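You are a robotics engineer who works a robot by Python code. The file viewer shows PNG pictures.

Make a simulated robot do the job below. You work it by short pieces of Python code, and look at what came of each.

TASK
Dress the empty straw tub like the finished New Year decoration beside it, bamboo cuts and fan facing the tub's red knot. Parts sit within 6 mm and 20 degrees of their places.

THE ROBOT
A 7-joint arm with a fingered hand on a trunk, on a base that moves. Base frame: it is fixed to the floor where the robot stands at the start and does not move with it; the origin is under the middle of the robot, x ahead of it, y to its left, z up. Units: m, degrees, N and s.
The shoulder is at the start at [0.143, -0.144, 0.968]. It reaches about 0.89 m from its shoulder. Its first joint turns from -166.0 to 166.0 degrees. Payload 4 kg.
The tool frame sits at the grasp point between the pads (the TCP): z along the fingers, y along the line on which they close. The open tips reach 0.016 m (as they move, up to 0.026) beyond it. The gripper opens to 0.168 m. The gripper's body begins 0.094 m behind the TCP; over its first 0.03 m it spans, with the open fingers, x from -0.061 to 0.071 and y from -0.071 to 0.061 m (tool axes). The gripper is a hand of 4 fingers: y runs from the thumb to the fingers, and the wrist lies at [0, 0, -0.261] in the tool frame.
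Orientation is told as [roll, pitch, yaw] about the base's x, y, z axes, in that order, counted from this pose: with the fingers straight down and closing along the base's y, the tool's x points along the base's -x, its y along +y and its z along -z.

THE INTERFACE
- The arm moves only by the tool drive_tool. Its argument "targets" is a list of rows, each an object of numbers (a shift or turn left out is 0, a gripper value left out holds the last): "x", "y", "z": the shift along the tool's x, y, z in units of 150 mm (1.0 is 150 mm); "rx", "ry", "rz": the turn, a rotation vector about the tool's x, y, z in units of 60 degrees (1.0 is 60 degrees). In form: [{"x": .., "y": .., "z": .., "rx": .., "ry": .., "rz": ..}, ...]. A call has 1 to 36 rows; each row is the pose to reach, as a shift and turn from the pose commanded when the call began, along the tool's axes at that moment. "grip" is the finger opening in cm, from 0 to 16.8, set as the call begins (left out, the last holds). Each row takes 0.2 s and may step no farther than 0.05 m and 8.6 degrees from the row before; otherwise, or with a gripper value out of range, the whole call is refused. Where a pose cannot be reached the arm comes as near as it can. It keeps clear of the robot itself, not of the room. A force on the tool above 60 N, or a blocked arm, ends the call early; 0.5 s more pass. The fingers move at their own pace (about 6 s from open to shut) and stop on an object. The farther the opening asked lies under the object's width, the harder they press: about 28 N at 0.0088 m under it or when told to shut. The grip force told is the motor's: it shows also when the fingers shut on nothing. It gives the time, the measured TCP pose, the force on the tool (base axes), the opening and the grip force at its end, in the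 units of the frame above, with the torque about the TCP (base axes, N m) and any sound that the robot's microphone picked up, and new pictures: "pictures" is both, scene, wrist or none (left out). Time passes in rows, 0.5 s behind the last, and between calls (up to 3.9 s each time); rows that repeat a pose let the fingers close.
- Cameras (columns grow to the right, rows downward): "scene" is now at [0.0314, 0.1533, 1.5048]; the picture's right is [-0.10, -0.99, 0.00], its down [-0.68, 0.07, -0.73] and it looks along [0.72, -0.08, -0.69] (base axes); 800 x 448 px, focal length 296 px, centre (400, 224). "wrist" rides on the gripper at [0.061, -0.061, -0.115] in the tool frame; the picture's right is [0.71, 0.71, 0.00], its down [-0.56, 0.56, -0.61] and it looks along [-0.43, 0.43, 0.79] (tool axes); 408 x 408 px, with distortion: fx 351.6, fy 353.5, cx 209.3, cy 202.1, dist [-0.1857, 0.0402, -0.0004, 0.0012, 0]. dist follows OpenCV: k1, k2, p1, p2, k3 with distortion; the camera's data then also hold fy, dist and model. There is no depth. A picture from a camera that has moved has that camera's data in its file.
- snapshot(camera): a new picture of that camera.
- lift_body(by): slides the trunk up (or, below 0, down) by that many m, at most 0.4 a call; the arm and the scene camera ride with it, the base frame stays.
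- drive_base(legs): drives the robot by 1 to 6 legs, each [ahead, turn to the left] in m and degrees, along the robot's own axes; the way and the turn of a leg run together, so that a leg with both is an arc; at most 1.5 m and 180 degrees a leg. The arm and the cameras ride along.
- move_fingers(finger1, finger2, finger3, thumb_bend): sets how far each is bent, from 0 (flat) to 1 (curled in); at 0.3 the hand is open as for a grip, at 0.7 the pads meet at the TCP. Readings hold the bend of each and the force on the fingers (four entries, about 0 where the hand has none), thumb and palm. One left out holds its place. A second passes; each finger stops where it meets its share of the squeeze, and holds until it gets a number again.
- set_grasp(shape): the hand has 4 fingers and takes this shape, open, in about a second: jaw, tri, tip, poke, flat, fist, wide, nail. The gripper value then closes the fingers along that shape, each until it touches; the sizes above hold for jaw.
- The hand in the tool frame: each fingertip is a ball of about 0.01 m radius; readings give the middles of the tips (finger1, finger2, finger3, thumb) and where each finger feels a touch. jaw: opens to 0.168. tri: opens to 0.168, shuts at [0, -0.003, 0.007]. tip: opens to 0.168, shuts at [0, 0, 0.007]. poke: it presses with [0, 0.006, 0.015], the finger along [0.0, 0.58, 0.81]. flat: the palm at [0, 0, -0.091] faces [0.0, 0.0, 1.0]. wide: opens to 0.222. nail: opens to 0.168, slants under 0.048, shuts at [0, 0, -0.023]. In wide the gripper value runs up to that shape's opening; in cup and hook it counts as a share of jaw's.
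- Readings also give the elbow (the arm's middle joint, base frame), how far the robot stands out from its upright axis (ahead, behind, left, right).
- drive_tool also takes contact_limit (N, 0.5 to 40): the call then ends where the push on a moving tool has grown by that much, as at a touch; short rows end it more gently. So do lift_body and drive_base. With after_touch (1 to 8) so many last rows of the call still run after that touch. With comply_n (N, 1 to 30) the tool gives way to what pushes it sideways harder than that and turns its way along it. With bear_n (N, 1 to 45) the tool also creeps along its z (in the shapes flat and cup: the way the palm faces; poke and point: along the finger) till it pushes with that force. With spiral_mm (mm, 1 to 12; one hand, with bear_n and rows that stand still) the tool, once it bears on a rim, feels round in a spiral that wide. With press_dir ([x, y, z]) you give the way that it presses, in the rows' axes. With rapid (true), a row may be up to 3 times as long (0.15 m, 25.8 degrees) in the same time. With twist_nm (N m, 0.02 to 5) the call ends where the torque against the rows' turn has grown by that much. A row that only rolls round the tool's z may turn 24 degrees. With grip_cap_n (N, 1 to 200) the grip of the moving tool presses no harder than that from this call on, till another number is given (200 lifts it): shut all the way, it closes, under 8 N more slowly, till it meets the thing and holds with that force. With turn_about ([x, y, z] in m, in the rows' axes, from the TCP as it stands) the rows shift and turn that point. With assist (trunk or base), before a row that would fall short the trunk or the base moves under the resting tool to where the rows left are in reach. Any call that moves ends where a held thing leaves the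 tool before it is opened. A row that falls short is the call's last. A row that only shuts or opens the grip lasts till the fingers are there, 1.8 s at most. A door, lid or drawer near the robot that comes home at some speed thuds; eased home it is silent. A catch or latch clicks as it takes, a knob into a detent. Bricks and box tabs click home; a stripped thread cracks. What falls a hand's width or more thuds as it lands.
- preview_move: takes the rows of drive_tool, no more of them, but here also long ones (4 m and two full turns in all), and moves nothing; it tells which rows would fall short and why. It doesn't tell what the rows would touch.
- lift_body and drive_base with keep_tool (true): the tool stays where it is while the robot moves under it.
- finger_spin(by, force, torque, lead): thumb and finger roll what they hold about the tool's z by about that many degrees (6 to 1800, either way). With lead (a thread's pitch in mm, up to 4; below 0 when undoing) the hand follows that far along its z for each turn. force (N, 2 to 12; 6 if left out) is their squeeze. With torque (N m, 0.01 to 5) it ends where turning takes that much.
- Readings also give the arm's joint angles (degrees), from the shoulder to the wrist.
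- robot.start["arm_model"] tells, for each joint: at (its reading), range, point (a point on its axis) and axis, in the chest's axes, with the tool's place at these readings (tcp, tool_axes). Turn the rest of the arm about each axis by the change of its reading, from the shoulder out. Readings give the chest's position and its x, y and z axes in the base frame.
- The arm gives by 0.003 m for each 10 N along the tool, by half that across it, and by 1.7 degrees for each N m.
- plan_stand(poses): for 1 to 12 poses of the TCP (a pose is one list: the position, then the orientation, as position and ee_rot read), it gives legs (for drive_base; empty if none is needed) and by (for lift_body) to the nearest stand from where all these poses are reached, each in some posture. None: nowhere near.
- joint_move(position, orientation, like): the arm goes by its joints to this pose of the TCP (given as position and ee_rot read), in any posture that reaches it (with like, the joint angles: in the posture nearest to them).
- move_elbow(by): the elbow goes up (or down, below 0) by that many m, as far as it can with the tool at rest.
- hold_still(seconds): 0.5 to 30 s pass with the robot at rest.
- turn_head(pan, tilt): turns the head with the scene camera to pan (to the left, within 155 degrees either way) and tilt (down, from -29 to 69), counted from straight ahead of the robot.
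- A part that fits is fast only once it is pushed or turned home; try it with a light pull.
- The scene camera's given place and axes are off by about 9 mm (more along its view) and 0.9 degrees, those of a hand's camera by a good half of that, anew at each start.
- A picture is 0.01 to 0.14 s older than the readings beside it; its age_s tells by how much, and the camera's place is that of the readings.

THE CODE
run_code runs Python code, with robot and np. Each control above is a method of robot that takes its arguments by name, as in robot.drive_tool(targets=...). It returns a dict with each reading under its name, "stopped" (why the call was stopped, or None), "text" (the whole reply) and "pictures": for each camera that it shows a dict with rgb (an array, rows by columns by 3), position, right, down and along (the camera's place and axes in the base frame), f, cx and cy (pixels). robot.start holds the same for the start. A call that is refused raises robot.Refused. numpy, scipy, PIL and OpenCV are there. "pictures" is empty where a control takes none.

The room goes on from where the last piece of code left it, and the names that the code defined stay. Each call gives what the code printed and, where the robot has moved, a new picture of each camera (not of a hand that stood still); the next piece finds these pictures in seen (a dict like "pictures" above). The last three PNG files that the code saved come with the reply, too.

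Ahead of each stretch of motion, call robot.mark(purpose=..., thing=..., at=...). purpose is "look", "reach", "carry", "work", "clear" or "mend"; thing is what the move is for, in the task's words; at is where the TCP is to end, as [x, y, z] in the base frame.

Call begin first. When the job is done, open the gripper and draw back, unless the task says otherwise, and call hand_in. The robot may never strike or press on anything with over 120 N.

Request:
begin()

```text
The code runs in /workdir/runs/start0.
time: 0.0
position: [0.4386, -0.15, 1.1002]
ee_rot: [0.0, 0.0, 0.0]
wrist_force: [0.3, -0.6, -0.5]
wrist_torque: [0.01, 0.01, 0.01]
finger_gap: 0.1678
gripper_force: 0.1
shape: jaw
bend: [0.3, 0.3, 0.3, 0.3]
finger forces: [0.0, 0.0, 0.0, 0.0, 0.0, 0.0]
fingertips: [[0.093, 0.0004, 0.007], [0.0004, 0.093, 0.0066], [-0.0936, 0.0001, 0.0075], [-0.0004, -0.0928, 0.0071]]
joint angles: [59.9, -58.5, -5.6, 93.1, -0.1, 92.5, -91.3]
elbow: [0.153, -0.144, 1.311]
trunk travel left (down, up): [-0.532, 0.058]
robot x, y, heading: [0.0001, -0.0008, 0.2]
stands out: [0.543, 0.255, 0.267, 0.267]
chest position: [-0.0004, 0.0009, 1.0479]
chest axes: [[1.0, 0.0, 0.0], [0.0, 1.0, 0.0], [0.0, 0.0, 1.0]]
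head pan, tilt: [-6.0, 43.4]
at 0 s; pictures: scene, wrist
```

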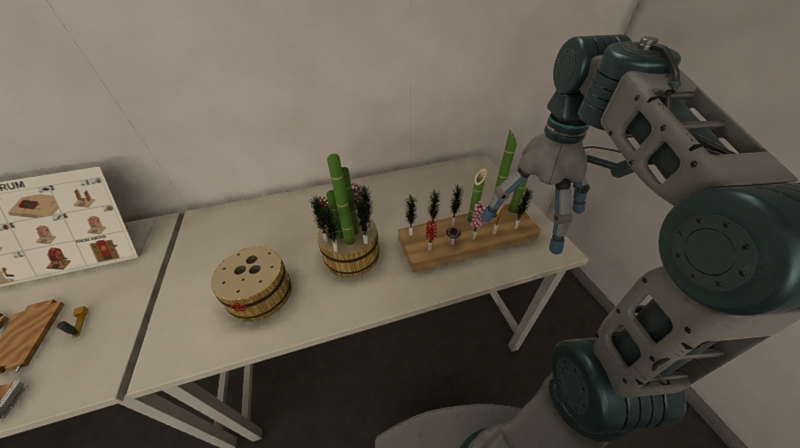

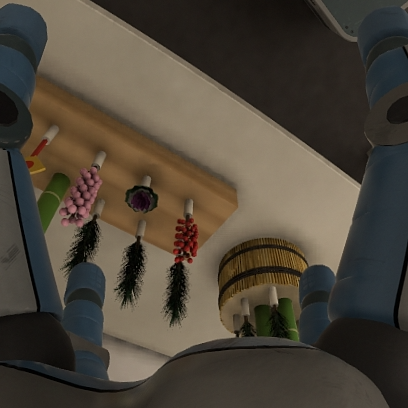

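```python
from PIL import Image
import cv2, json
print(robot.start.keys())
print(robot.start['arm_model'])
s=robot.snapshot(camera='scene')
print(s.keys()); 
p=s['pictures']['scene']
print({k:v for k,v in p.items() if k!='rgb'})
def crop(p,box,sc,name):
    im=Image.fromarray(p['rgb'] if isinstance(p,dict) else p).crop(box)
    im=im.resize((im.width*sc,im.height*sc),Image.BICUBIC); im.save(name)
crop(p,(190,130,400,330),5,'a.png')
crop(p,(385,115,565,285),6,'b.png')
w=robot.snapshot(camera='wrist')['pictures']['wrist']
print({k:v for k,v in w.items() if k!='rgb'})
crop(w,(0,0,408,408),3,'c.png')
```

```text
dict_keys(['stopped', 'text', 'time', 'position', 'ee_rot', 'wrist_force', 'wrist_torque', 'finger_gap', 'gripper_force', 'shape', 'bend', 'finger forces', 'fingertips', 'joint angles', 'elbow', 'trunk travel left (down, up)', 'robot x, y, heading', 'stands out', 'chest position', 'chest axes', 'head pan, tilt', 'pictures', 'arm_model'])
{'at': [59.87, -58.51, -5.59, 93.07, -0.08, 92.52, -91.28], 'range': [[-164.0, 164.0], [-135.0, 135.0], [-84.0, 118.0], [2.0, 147.0], [-84.0, 84.0], [-115.0, 115.0], [-172.0, 172.0]], 'point': [[0.06, 0.0, -0.1597], [0.1433, -0.1435, -0.0797], [0.1433, -0.1435, 0.0001], [0.1536, -0.1438, 0.2646], [0.3632, -0.1487, 0.3098], [0.438, -0.1504, 0.3131], [0.438, -0.1504, 0.2431]], 'axis': [[0.0, 0.0, -1.0], [0.0, 0.0, -1.0], [0.0236, 0.9997, 0.0], [0.0236, 0.9997, 0.0], [0.0439, -0.0011, -0.999], [0.0222, 0.9998, -0.0001], [-0.0001, -0.0001, -1.0]], 'slides': [False, False, False, False, False, False, False], 'tcp': [0.438, -0.1504, 0.0523], 'tool_axes': [[-1.0, 0.0, 0.0001], [0.0, 1.0, -0.0001], [-0.0001, -0.0001, -1.0]]}
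dict_keys(['stopped', 'text', 'taken', 'pictures'])
{'position': array([0.0314, 0.1533, 1.5048]), 'right': array([-0.1048, -0.9945,  0.    ]), 'down': array([-0.6835,  0.072 , -0.7264]), 'along': array([ 0.7224, -0.0761, -0.6873]), 'f': 296.0, 'cx': 400.0, 'cy': 224.0, 'age_s': 0.038}
{'position': array([ 0.3763, -0.2111,  1.2164]), 'right': array([-7.083e-01,  7.059e-01,  6.000e-04]), 'down': array([0.557 , 0.5584, 0.6148]), 'along': array([ 0.4337,  0.4358, -0.7887]), 'f': 351.6, 'cx': 209.3, 'cy': 202.1, 'fy': 353.5, 'dist': array([-0.1857,  0.0402, -0.0004,  0.0012,  0.    ]), 'model': 'radial', 'age_s': 0.034}
at 0 s; pictures: a.png, b.png, c.png
```

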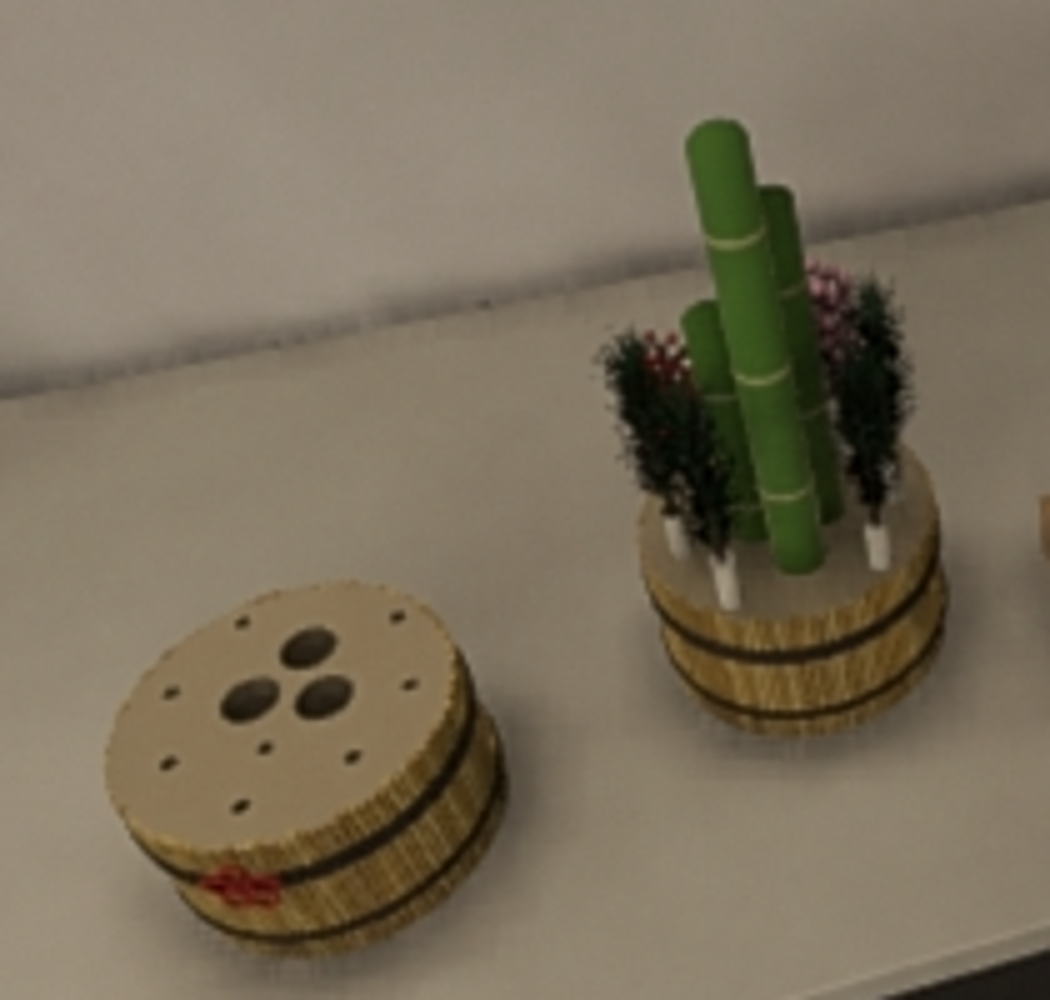

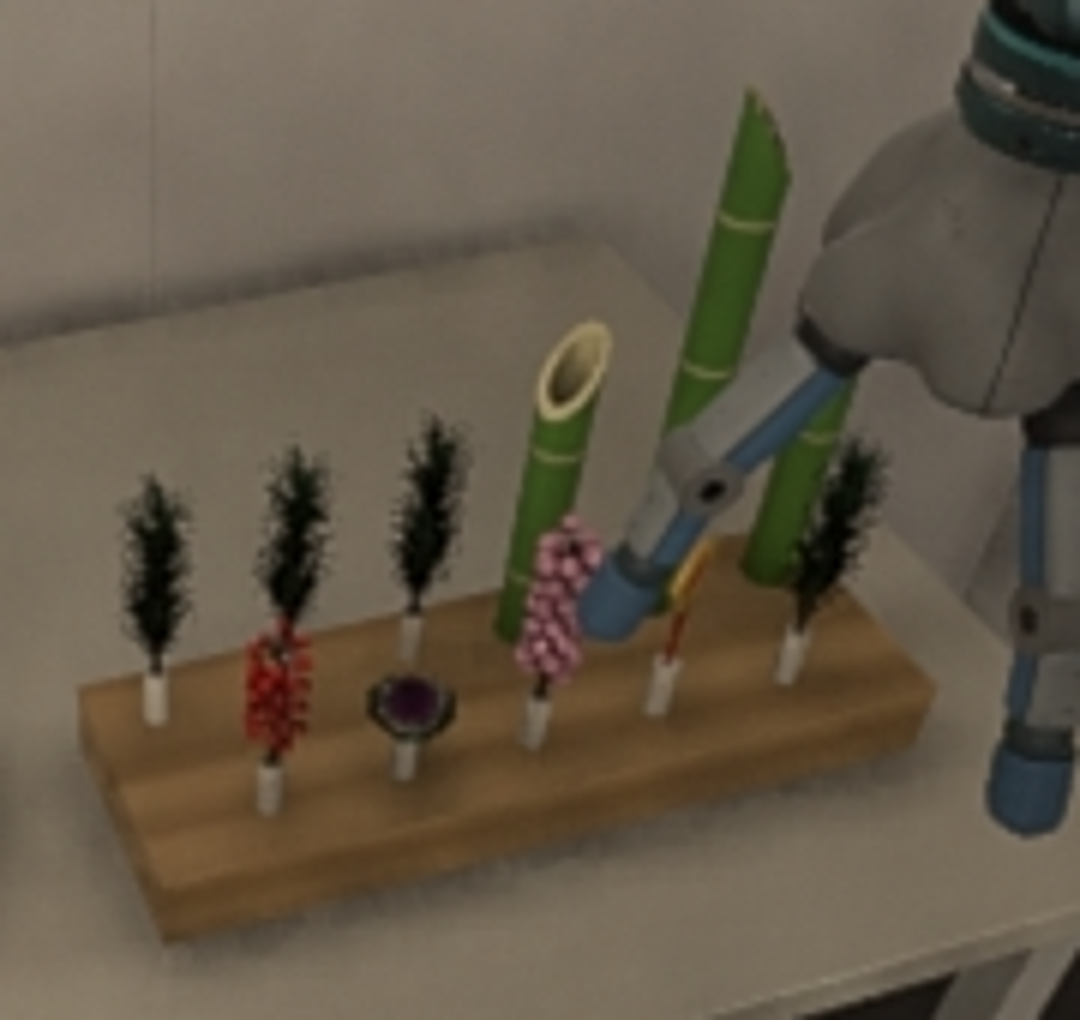

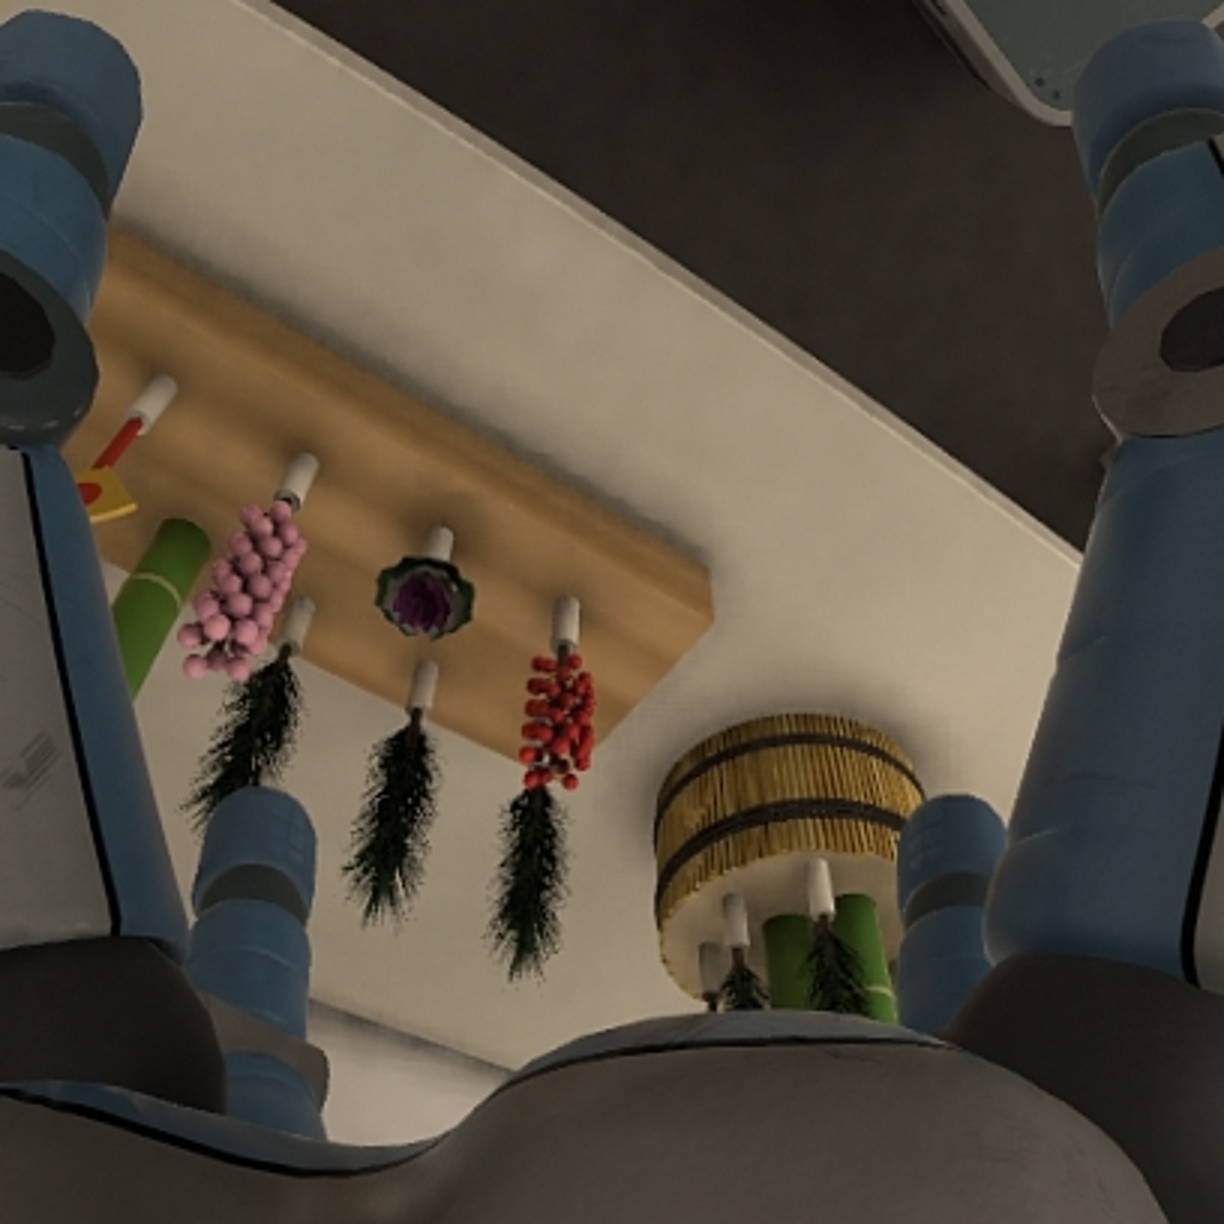

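```python
from scipy.spatial.transform import Rotation as Rot
from scipy.optimize import least_squares
np.set_printoptions(precision=4,suppress=True,linewidth=160)
def camR(p): 
    R=np.array([p['right'],p['down'],p['along']],float).T
    U,S,Vt=np.linalg.svd(R); return U@Vt
def Kof(p): return np.array([[p['f'],0,p['cx']],[0,p.get('fy',p['f']),p['cy']],[0,0,1.]])
def ray(p,uv):
    d=np.array(p.get('dist',np.zeros(5)),float)
    n=cv2.undistortPointsIter(np.array([[uv]],float),Kof(p),d,None,None,(3,100,1e-10))[0,0]
    v=camR(p)@np.array([n[0],n[1],1]); return np.array(p['position'],float),v/np.linalg.norm(v)
def proj(p,X):
    X=np.atleast_2d(np.array(X,float)); Xc=(X-p['position'])@camR(p)
    d=np.array(p.get('dist',np.zeros(5)),float)
    return cv2.projectPoints(Xc,np.zeros(3),np.zeros(3),Kof(p),d)[0][:,0]
def tri(obs):
    A=np.zeros((3,3));b=np.zeros(3);rs=[ray(p,uv) for p,uv in obs]
    for o,v in rs:
        M=np.eye(3)-np.outer(v,v);A+=M;b+=M@o
    X=np.linalg.solve(A,b)
    return X,[round(float(np.linalg.norm(np.cross(X-o,v))),4) for o,v in rs]
def onz(p,uv,z):
    o,v=ray(p,uv); return o+v*(z-o[2])/v[2]
S0=p;W0=w
sb=lambda u,v:(385+u/6,115+v/6)
sa=lambda u,v:(190+u/5,130+v/5)
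wc=lambda u,v:(u/3,v/3)
for n,a,b in [('fanb',(656,708),(166,387)),('fant',(667,660),(140,420)),('plumb',(533,742),(306,464)),('plumt',(540,700),(290,497)),('cabb',(404,775),(441,537)),('berb',(268,808),(568,607)),('bert',(270,767),(565,645)),('p3b',(408,660),(303,607)),('p3t',(412,617),(289,645)),('corner',(165,890),(710,620)),('cornerbot',(168,940),(708,570)),('p1top',(152,480),(522,972)),('p2top',(297,450),(380,915))]:
    print(n,*tri([(S0,sb(*a)),(W0,wc(*b))]))
for n,a,b in [('m1',(728,603),(818,866)),('m2',(879,563),(734,902))]:
    print(n,*tri([(S0,sa(*a)),(W0,wc(*b))]))
a=[robot.snapshot(camera='scene')['pictures']['scene']['rgb'].astype(float) for i in range(6)]
print(np.std(a,axis=0).mean())
```

```text
fanb [ 0.6445 -0.212   0.8427] [0.0083, 0.0083]
fant [ 0.6451 -0.2117  0.8738] [0.0105, 0.0105]
plumb [ 0.6407 -0.1466  0.8295] [0.0072, 0.0072]
plumt [ 0.6422 -0.1463  0.8568] [0.0087, 0.0087]
cabb [ 0.6343 -0.0772  0.8195] [0.0066, 0.0066]
berb [ 0.6266 -0.0042  0.8116] [0.0061, 0.0061]
bert [ 0.628  -0.0036  0.84  ] [0.0069, 0.0069]
p3b [ 0.7188 -0.0994  0.8176] [0.0082, 0.0082]
p3t [ 0.7211 -0.0987  0.846 ] [0.0095, 0.0095]
corner [0.5853 0.0552 0.8045] [0.0053, 0.0053]
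cornerbot [0.5815 0.0528 0.7682] [0.0055, 0.0055]
p1top [0.7106 0.0502 0.9587] [0.0106, 0.0106]
p2top [ 0.7186 -0.0233  0.9635] [0.0121, 0.0121]
m1 [0.6985 0.2964 0.7629] [0.0052, 0.0052]
m2 [0.6836 0.1945 0.8326] [0.0131, 0.0131]
0.6627991209336722
at 0 s; pictures: none, as the robot has not moved
```

```python
def avg(cam,n=8):
    ps=[robot.snapshot(camera=cam)['pictures'][cam] for i in range(n)]
    q=dict(ps[-1]); q['rgb']=np.clip(np.mean([x['rgb'].astype(float) for x in ps],0)+.5,0,255).astype(np.uint8); return q
S0=avg('scene');W0=avg('wrist')
for z in (0.75,0.78):
    print(z,[onz(S0,uv,z) for uv in [(127,398),(588,257),(483,155),(186,210)]])
print('floor leg',onz(S0,(514,350),0),onz(S0,(255,440),0))
for z in (0.85,0.88): print('tub',onz(S0,sa(288,715),z),'model',onz(S0,sa(790,520),z))
for z in (0.2,0.3): print('base',onz(S0,(378,440),z),onz(S0,(480,404),z))
for n,a in [('short',(522,630)),('tall',(660,598)),('mid',(770,572)),('p4',(785,680)),('p1',(155,720)),('fan',(656,708)),('ber',(268,808))]: print(n,onz(S0,sb(*a),0.81))
print(proj(S0,np.array(robot.start['position'])+np.array(robot.start['fingertips'])*[-1,1,-1]))
def grid(p,box,sc,name,step=10,pts=None,gam=1.0):
    rgb=p['rgb'] if isinstance(p,dict) else p
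    x0,y0,x1,y1=[int(b) for b in box]
    im=np.array(Image.fromarray(rgb).crop((x0,y0,x1,y1)).resize(((x1-x0)*sc,(y1-y0)*sc),Image.BICUBIC))
    if gam!=1: im=(255*(im/255.)**gam).astype(np.uint8)
    im=np.ascontiguousarray(im)
    if pts is not None:
        for q in pts:
            cv2.circle(im,(int(round((q[0]+OFF-x0)*sc)),int(round((q[1]+OFF-y0)*sc))),2,(0,255,255),-1)
    Image.fromarray(im).save(name)
OFF=0.0
grid(S0,(460,120,620,270),7,'a.png',pts=proj(S0,np.array(robot.start['position'])+np.array(robot.start['fingertips'])*[-1,1,-1]),gam=0.7)
grid(S0,(300,145,395,285),8,'b.png',gam=0.6)
grid(W0,(0,0,408,408),3,'c.png',pts=proj(W0,np.array(robot.start['position'])+np.array(robot.start['fingertips'])*[-1,1,-1]),gam=0.7)
print(robot.plan_stand(poses=[[0.77,-0.36,1.05,0,0,0],[0.76,-0.28,1.15,0,0,0],[0.6,0.52,1.17,0,0,0],[0.58,0.58,0.95,0,0,0]]))
```

```text
0.75 [array([0.314 , 0.7517, 0.75  ]), array([ 0.6009, -0.5342,  0.75  ]), array([ 1.2735, -0.3885,  0.75  ]), array([0.9914, 0.8925, 0.75  ])]
0.78 [array([0.3028, 0.7279, 0.78  ]), array([ 0.5782, -0.5068,  0.78  ]), array([ 1.2241, -0.3669,  0.78  ]), array([0.9533, 0.8632, 0.78  ])]
floor leg [ 0.622  -0.4937  0.    ] [0.3713 0.7264 0.    ]
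tub [0.5692 0.5164 0.85  ] model [0.6916 0.2462 0.85  ]
tub [0.5445 0.4998 0.88  ] model [0.6614 0.242  0.88  ]
base [0.2794 0.2073 0.2   ] [ 0.3532 -0.1947  0.2   ]
base [0.2604 0.2031 0.3   ] [ 0.3285 -0.168   0.3   ]
short [ 0.7556 -0.1739  0.81  ]
tall [ 0.7742 -0.2625  0.81  ]
mid [ 0.7901 -0.3358  0.81  ]
p4 [ 0.6998 -0.3089  0.81  ]
p1 [0.7057 0.0465 0.81  ]
fan [ 0.6859 -0.2295  0.81  ]
ber [ 0.6358 -0.0037  0.81  ]
[[549.029  258.6668]
 [483.1903 226.7475]
 [510.3471 195.296 ]
 [571.111  220.0711]]
{'stopped': None, 'text': 'legs: None\nby: None', 'legs': None, 'by': None, 'pictures': {}}
at 0 s; pictures: scene, wrist, a.png, b.png, c.png
```

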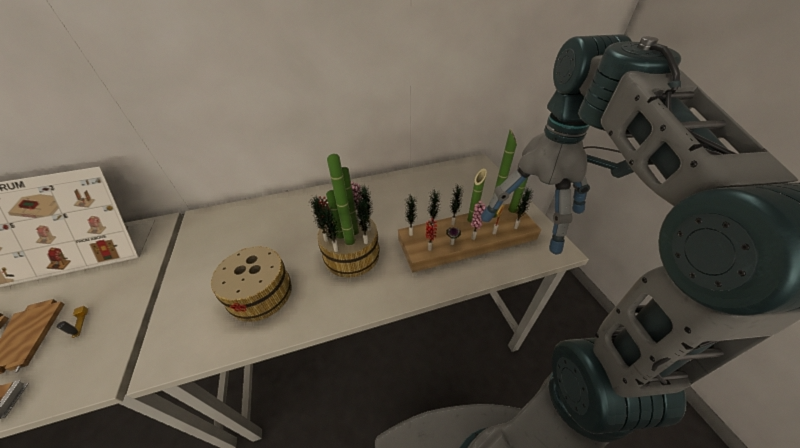

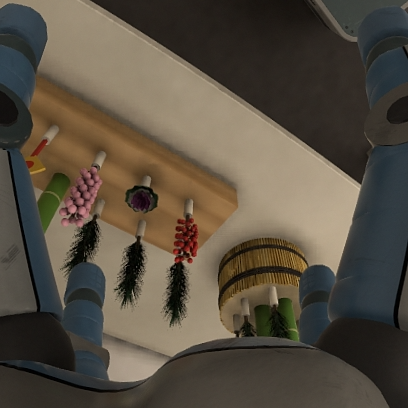

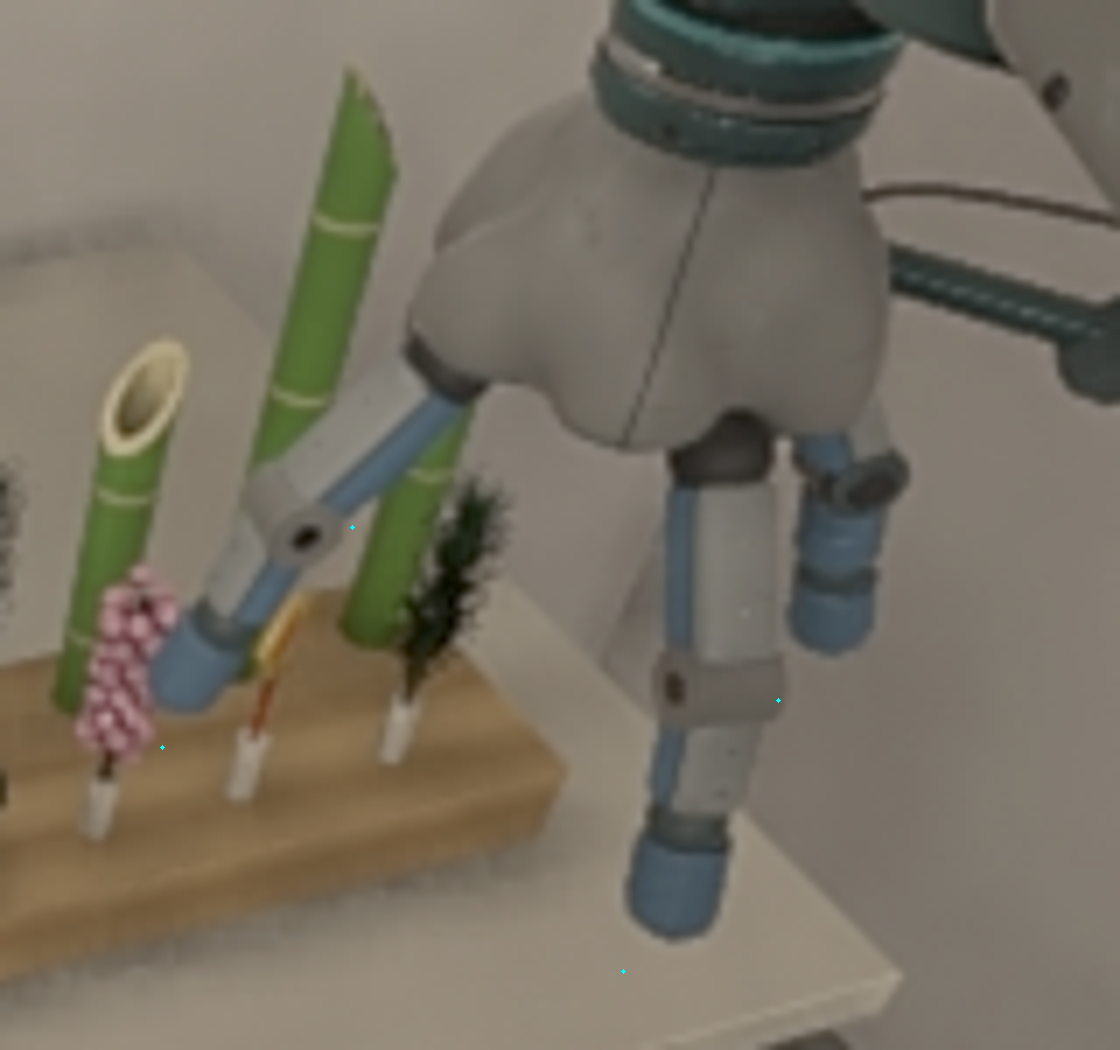

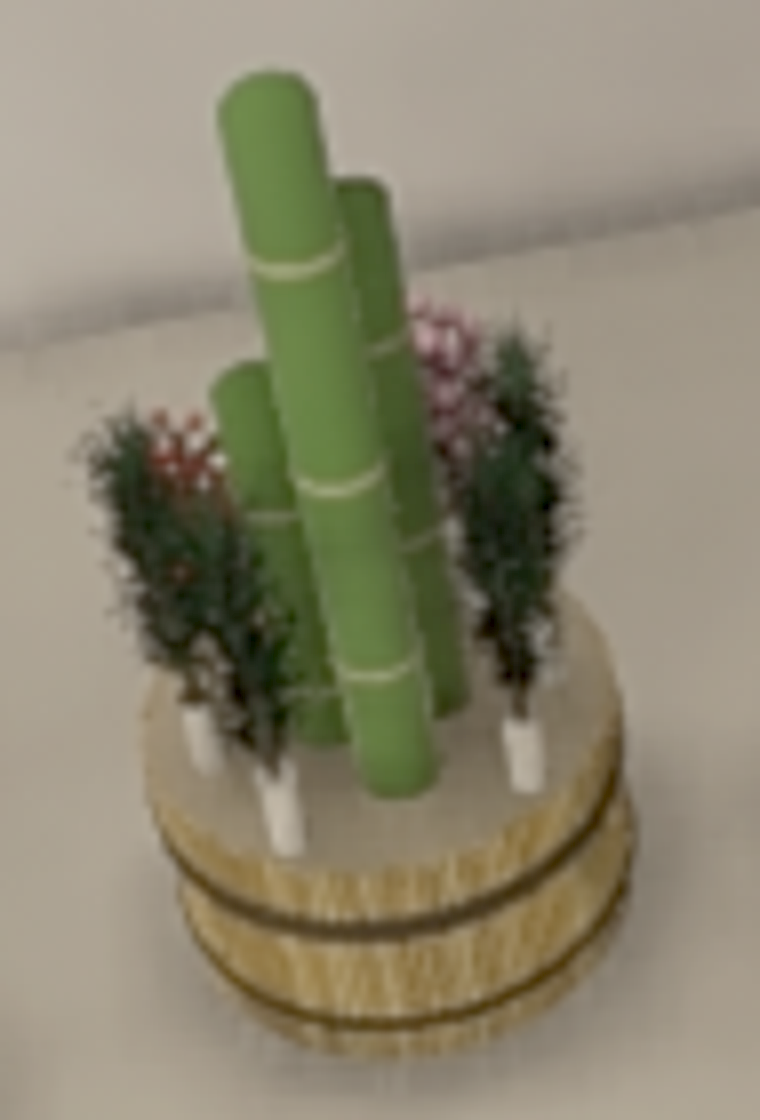

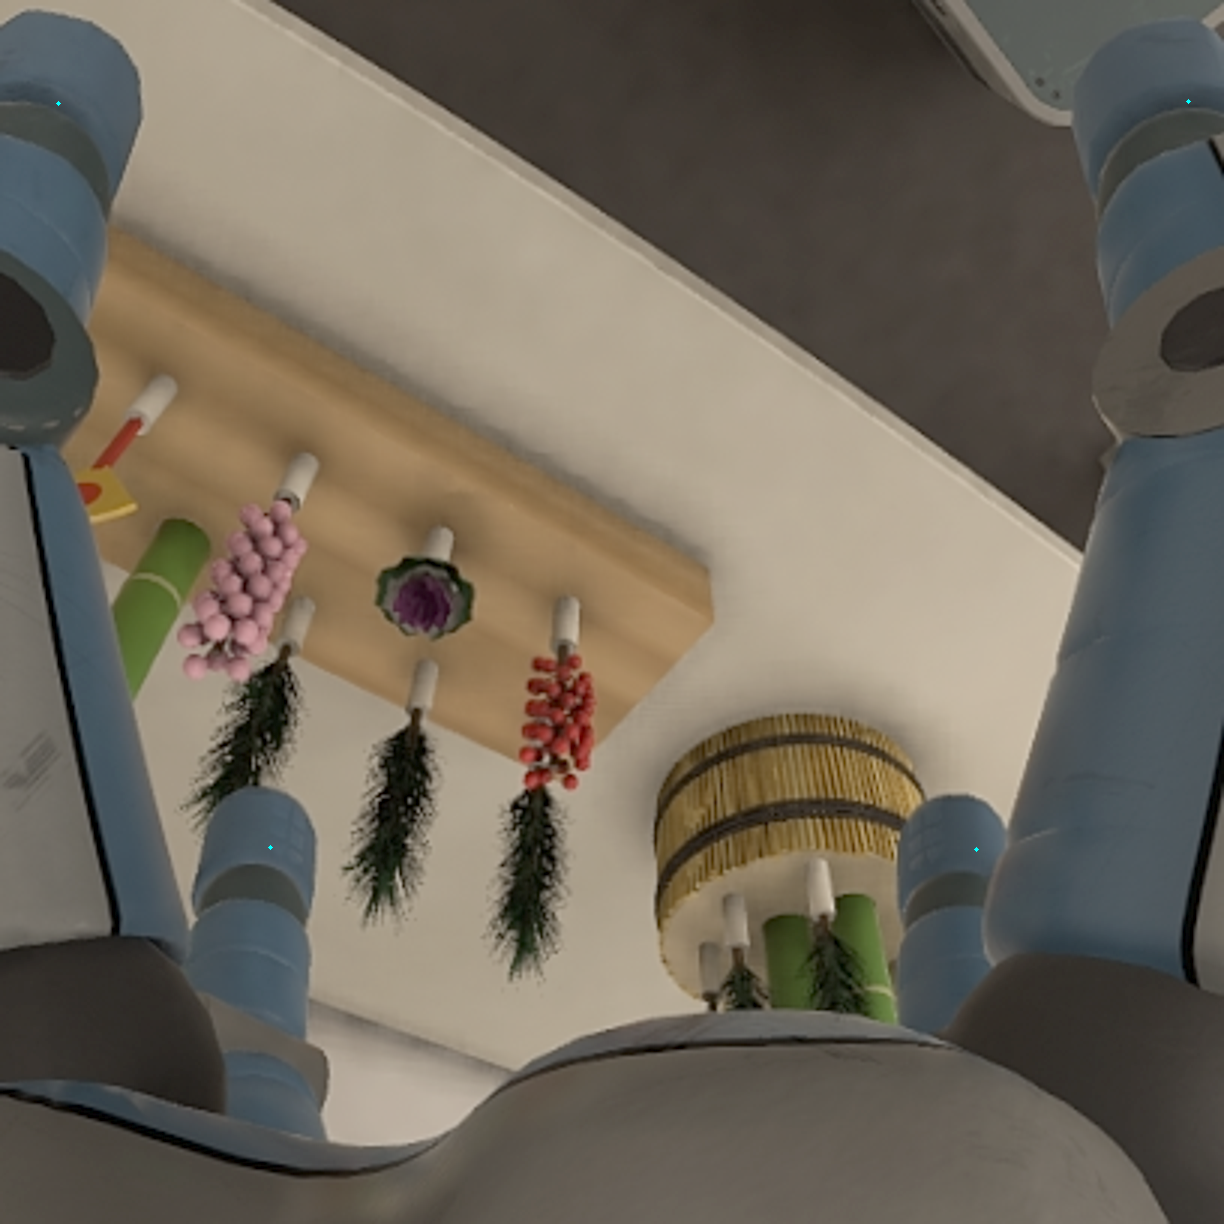

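```python
for ps in ([[0.79,-0.336,1.0,0,0,0]],[[0.77,-0.26,1.1,0,0,0]],[[0.58,0.51,1.17,0,0,0]],[[0.58,0.51,1.24,0,0,0]],[[0.79,-0.336,1.0,0,0,0],[0.56,0.51,1.0,0,0,0]],[[0.70,-0.31,0.95,0,0,0],[0.56,0.57,0.95,0,0,0]],[[0.70,-0.1,0.95,0,0,0],[0.56,0.51,0.95,0,0,0]],[[0.9,0,0.95,0,0,0]],[[1.0,0,0.95,0,0,0]],[[1.1,0,0.95,0,0,0]]):
    r=robot.plan_stand(poses=ps); print(ps,r['legs'],r['by'])
print(robot.preview_move(targets=[dict(x=-0.5,y=2.5,z=0.5),dict(x=0,y=4,z=0.5),dict(x=0.6,y=4.6,z=0.5),dict(x=0.6,y=4.6,z=-0.4)])['text'])
```

```text
[[0.79, -0.336, 1.0, 0, 0, 0]] [[0.3, 0.0]] 0.0
[[0.77, -0.26, 1.1, 0, 0, 0]] [[0.0, -14.0], [0.3092, 0.0], [0.0, 14.0]] 0.0
[[0.58, 0.51, 1.17, 0, 0, 0]] [[0.0, 51.3], [0.4802, 0.0], [0.0, -21.3]] 0.0
[[0.58, 0.51, 1.24, 0, 0, 0]] None None
[[0.79, -0.336, 1.0, 0, 0, 0], [0.56, 0.51, 1.0, 0, 0, 0]] [[0.0, 21.8], [0.4039, 0.0], [0.0, -6.8]] 0.0
[[0.7, -0.31, 0.95, 0, 0, 0], [0.56, 0.57, 0.95, 0, 0, 0]] [[0.0, 21.8], [0.4039, 0.0], [0.0, 8.2]] 0.0
[[0.7, -0.1, 0.95, 0, 0, 0], [0.56, 0.51, 0.95, 0, 0, 0]] [[0.0, 53.1], [0.375, 0.0], [0.0, -53.1]] 0.0
[[0.9, 0, 0.95, 0, 0, 0]] [[0.375, 0.0]] 0.0
[[1.0, 0, 0.95, 0, 0, 0]] [[0.0, 11.3], [0.3824, 0.0], [0.0, 3.7]] 0.0
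[[1.1, 0, 0.95, 0, 0, 0]] [[0.375, 0.0], [0.0, 30.0]] 0.0
would fall short: row 4 (row 4: joint 6 at its end (1 is at the shoulder); short by 0.046 m and 0.0 degrees; the last pose is in reach with the trunk moved by 0.05 m; with assist the robot looks for a place from which the rows are in reach)
fingertips at the last pose, as now bent (base frame): [[0.255, 0.54, 1.153], [0.348, 0.633, 1.153], [0.441, 0.54, 1.153], [0.348, 0.447, 1.153]]
at 0 s; pictures: scene, wrist
```

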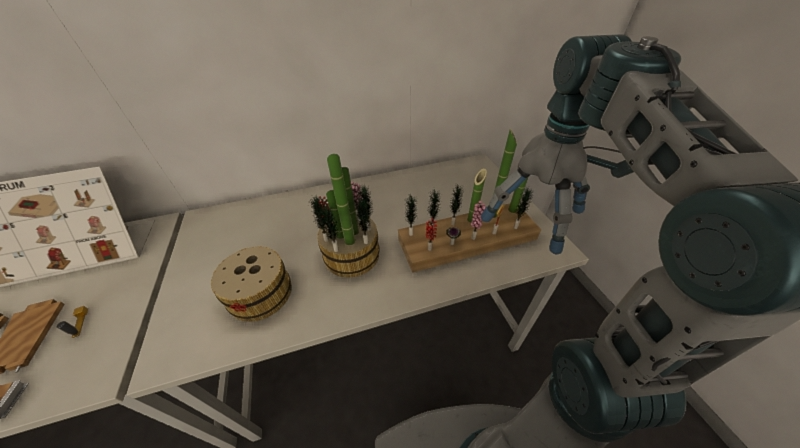

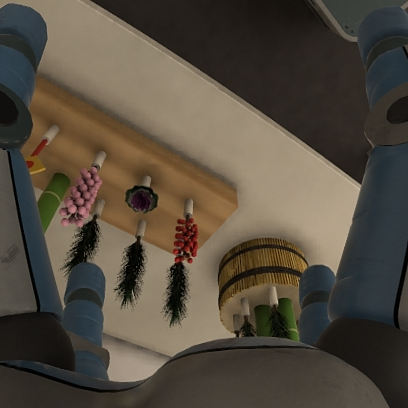

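```python
robot.mark(purpose='reach',thing='parts on the rack',at=[0.4386,-0.15,1.155])
r=robot.lift_body(by=0.055); print(r['text'])
S1=avg('scene');W1=avg('wrist');R1=r
robot.mark(purpose='look',thing='straw tub and rack',at=list(r['position']))
r=robot.turn_head(pan=-6,tilt=64); print(r['text'])
S2=avg('scene');R2=r
print({k:v for k,v in S2.items() if k!='rgb'})
grid(S2,(0,0,800,448),2,'a.png',gam=0.7)
```

```text
time: 1.3
position: [0.4367, -0.1502, 1.1549]
ee_rot: [0.0, 0.0, 0.0]
wrist_force: [0.6, -0.2, -0.4]
wrist_torque: [-0.01, 0.0, -0.01]
finger_gap: 0.1678
gripper_force: 0.1
shape: jaw
bend: [0.3, 0.3, 0.3, 0.3]
finger forces: [0.1, 0.0, 0.0, 0.0, 0.0, 0.0]
fingertips: [[0.093, 0.0004, 0.007], [0.0004, 0.093, 0.0066], [-0.0936, 0.0001, 0.0075], [-0.0004, -0.0928, 0.0071]]
joint angles: [59.7, -58.3, -5.7, 93.1, -0.1, 92.6, -91.4]
elbow: [0.1557, -0.1443, 1.3676]
trunk travel left (down, up): [-0.587, 0.003]
robot x, y, heading: [0.0001, -0.0008, 0.2]
stands out: [0.543, 0.255, 0.267, 0.267]
chest position: [-0.0004, -0.0003, 1.1005]
chest axes: [[1.0, 0.0, 0.0], [0.0, 1.0, 0.0], [0.0, 0.0, 1.0]]
head pan, tilt: [-6.0, 43.4]
time: 2.5
position: [0.4369, -0.1502, 1.1552]
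ee_rot: [0.0, 0.0, 0.0]
wrist_force: [0.1, -0.7, -0.5]
wrist_torque: [-0.02, 0.0, 0.0]
finger_gap: 0.1678
gripper_force: 0.1
shape: jaw
bend: [0.3, 0.3, 0.3, 0.3]
finger forces: [0.1, 0.0, 0.0, 0.1, 0.0, 0.0]
fingertips: [[0.093, 0.0004, 0.007], [0.0004, 0.093, 0.0066], [-0.0936, 0.0001, 0.0075], [-0.0004, -0.0928, 0.0071]]
joint angles: [59.7, -58.3, -5.7, 93.0, 0.0, 92.6, -91.4]
elbow: [0.1557, -0.1443, 1.3676]
trunk travel left (down, up): [-0.587, 0.003]
robot x, y, heading: [0.0001, -0.0008, 0.2]
stands out: [0.543, 0.255, 0.267, 0.267]
chest position: [-0.0004, -0.0003, 1.1006]
chest axes: [[1.0, 0.0, 0.0], [0.0, 1.0, 0.0], [0.0, 0.0, 1.0]]
head pan, tilt: [-6.0, 64.1]
{'position': array([0.0071, 0.1559, 1.5304]), 'right': array([-0.1048, -0.9945,  0.    ]), 'down': array([-0.8945,  0.0942, -0.437 ]), 'along': array([ 0.4346, -0.0458, -0.8994]), 'f': 296.0, 'cx': 400.0, 'cy': 224.0, 'age_s': 0.03}
at 3 s; pictures: scene, wrist, a.png
```

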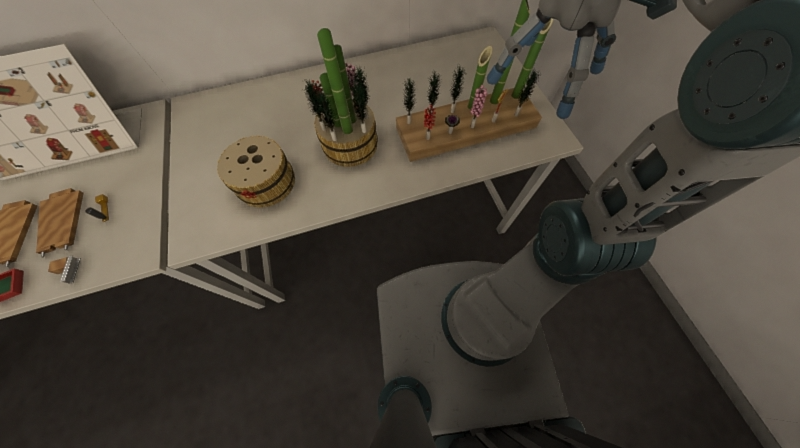

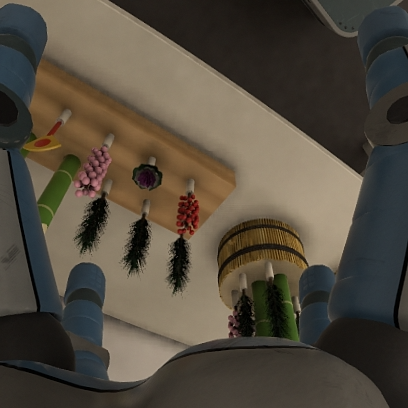

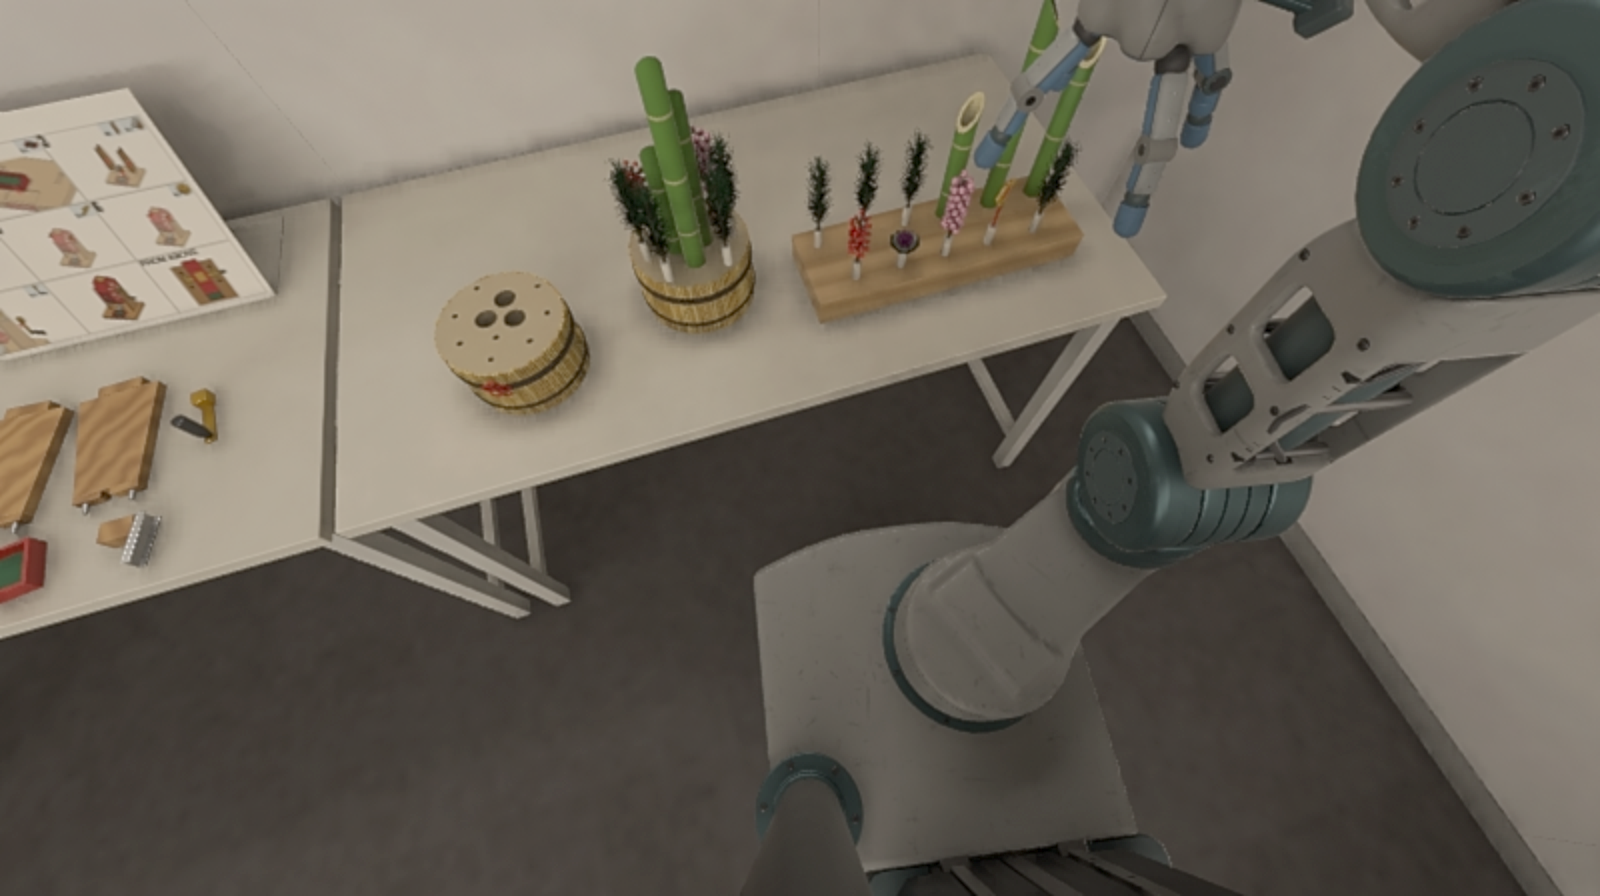

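```python
for z in (0.3,0.85,0.9,0.94): print(z,[onz(S2,(u/2,v/2),z) for u,v in [(755,578),(770,750),(930,522),(1085,660),(1135,835),(810,805),(970,645)]])
grid(S1,(0,0,800,448),2,'a.png',gam=0.7)
print(onz(S0,(376,440),0.885),onz(S1,(376,440),0.94))
am=robot.start['arm_model']
AP=np.array(am['point']);AA=np.array(am['axis']);AA/=np.linalg.norm(AA,axis=1)[:,None];AQ=np.array(am['at']);AR=np.array(am['range'])
def fk(q,all=False):
    R=np.eye(3);t=np.zeros(3);pts=[]
    for i in range(7):
        pts.append(R@AP[i]+t)
        Ri=Rot.from_rotvec(AA[i]*np.radians(q[i]-AQ[i])).as_matrix()
        t=R@(AP[i]-Ri@AP[i])+t;R=R@Ri
    P=R@np.array(am['tcp'])+t;Rt=R@np.array(am['tool_axes']).T
    return (P,Rt,pts) if all else (P,Rt)
print(fk(r['joint angles']))
grid(S2,(300,200,640,448),4,'b.png',gam=0.5)
grid(W1,(0,80,330,350),4,'c.png',gam=0.7)
```

```text
0.3 [array([0.3114, 0.2183, 0.3   ]), array([-0.0109,  0.2136,  0.3   ]), array([ 0.3937, -0.1696,  0.3   ]), array([ 0.0815, -0.416 ,  0.3   ]), array([-0.2103, -0.412 ,  0.3   ]), array([-0.1057,  0.1498,  0.3   ]), array([ 0.1329, -0.1974,  0.3   ])]
0.85 [array([0.1753, 0.1904, 0.85  ]), array([-0.0028,  0.1878,  0.85  ]), array([ 0.2209, -0.0241,  0.85  ]), array([ 0.0482, -0.1604,  0.85  ]), array([-0.1131, -0.1581,  0.85  ]), array([-0.0553,  0.1525,  0.85  ]), array([ 0.0767, -0.0395,  0.85  ])]
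0.9 [array([0.163 , 0.1879, 0.9   ]), array([-0.0021,  0.1855,  0.9   ]), array([ 0.2052, -0.0109,  0.9   ]), array([ 0.0452, -0.1371,  0.9   ]), array([-0.1043, -0.135 ,  0.9   ]), array([-0.0507,  0.1528,  0.9   ]), array([ 0.0716, -0.0251,  0.9   ])]
0.94 [array([0.1531, 0.1858, 0.94  ]), array([-0.0015,  0.1836,  0.94  ]), array([ 0.1926, -0.0003,  0.94  ]), array([ 0.0428, -0.1185,  0.94  ]), array([-0.0972, -0.1166,  0.94  ]), array([-0.047,  0.153,  0.94 ]), array([ 0.0675, -0.0136,  0.94  ])]
[0.1496 0.1824 0.885 ] [0.1494 0.1823 0.94  ]
(array([ 0.4382, -0.1504,  0.0532]), array([[-1.    , -0.    ,  0.0016],
       [-0.    ,  1.    , -0.0001],
       [-0.0016, -0.0001, -1.    ]]))
at 3 s; pictures: a.png, b.png, c.png
```

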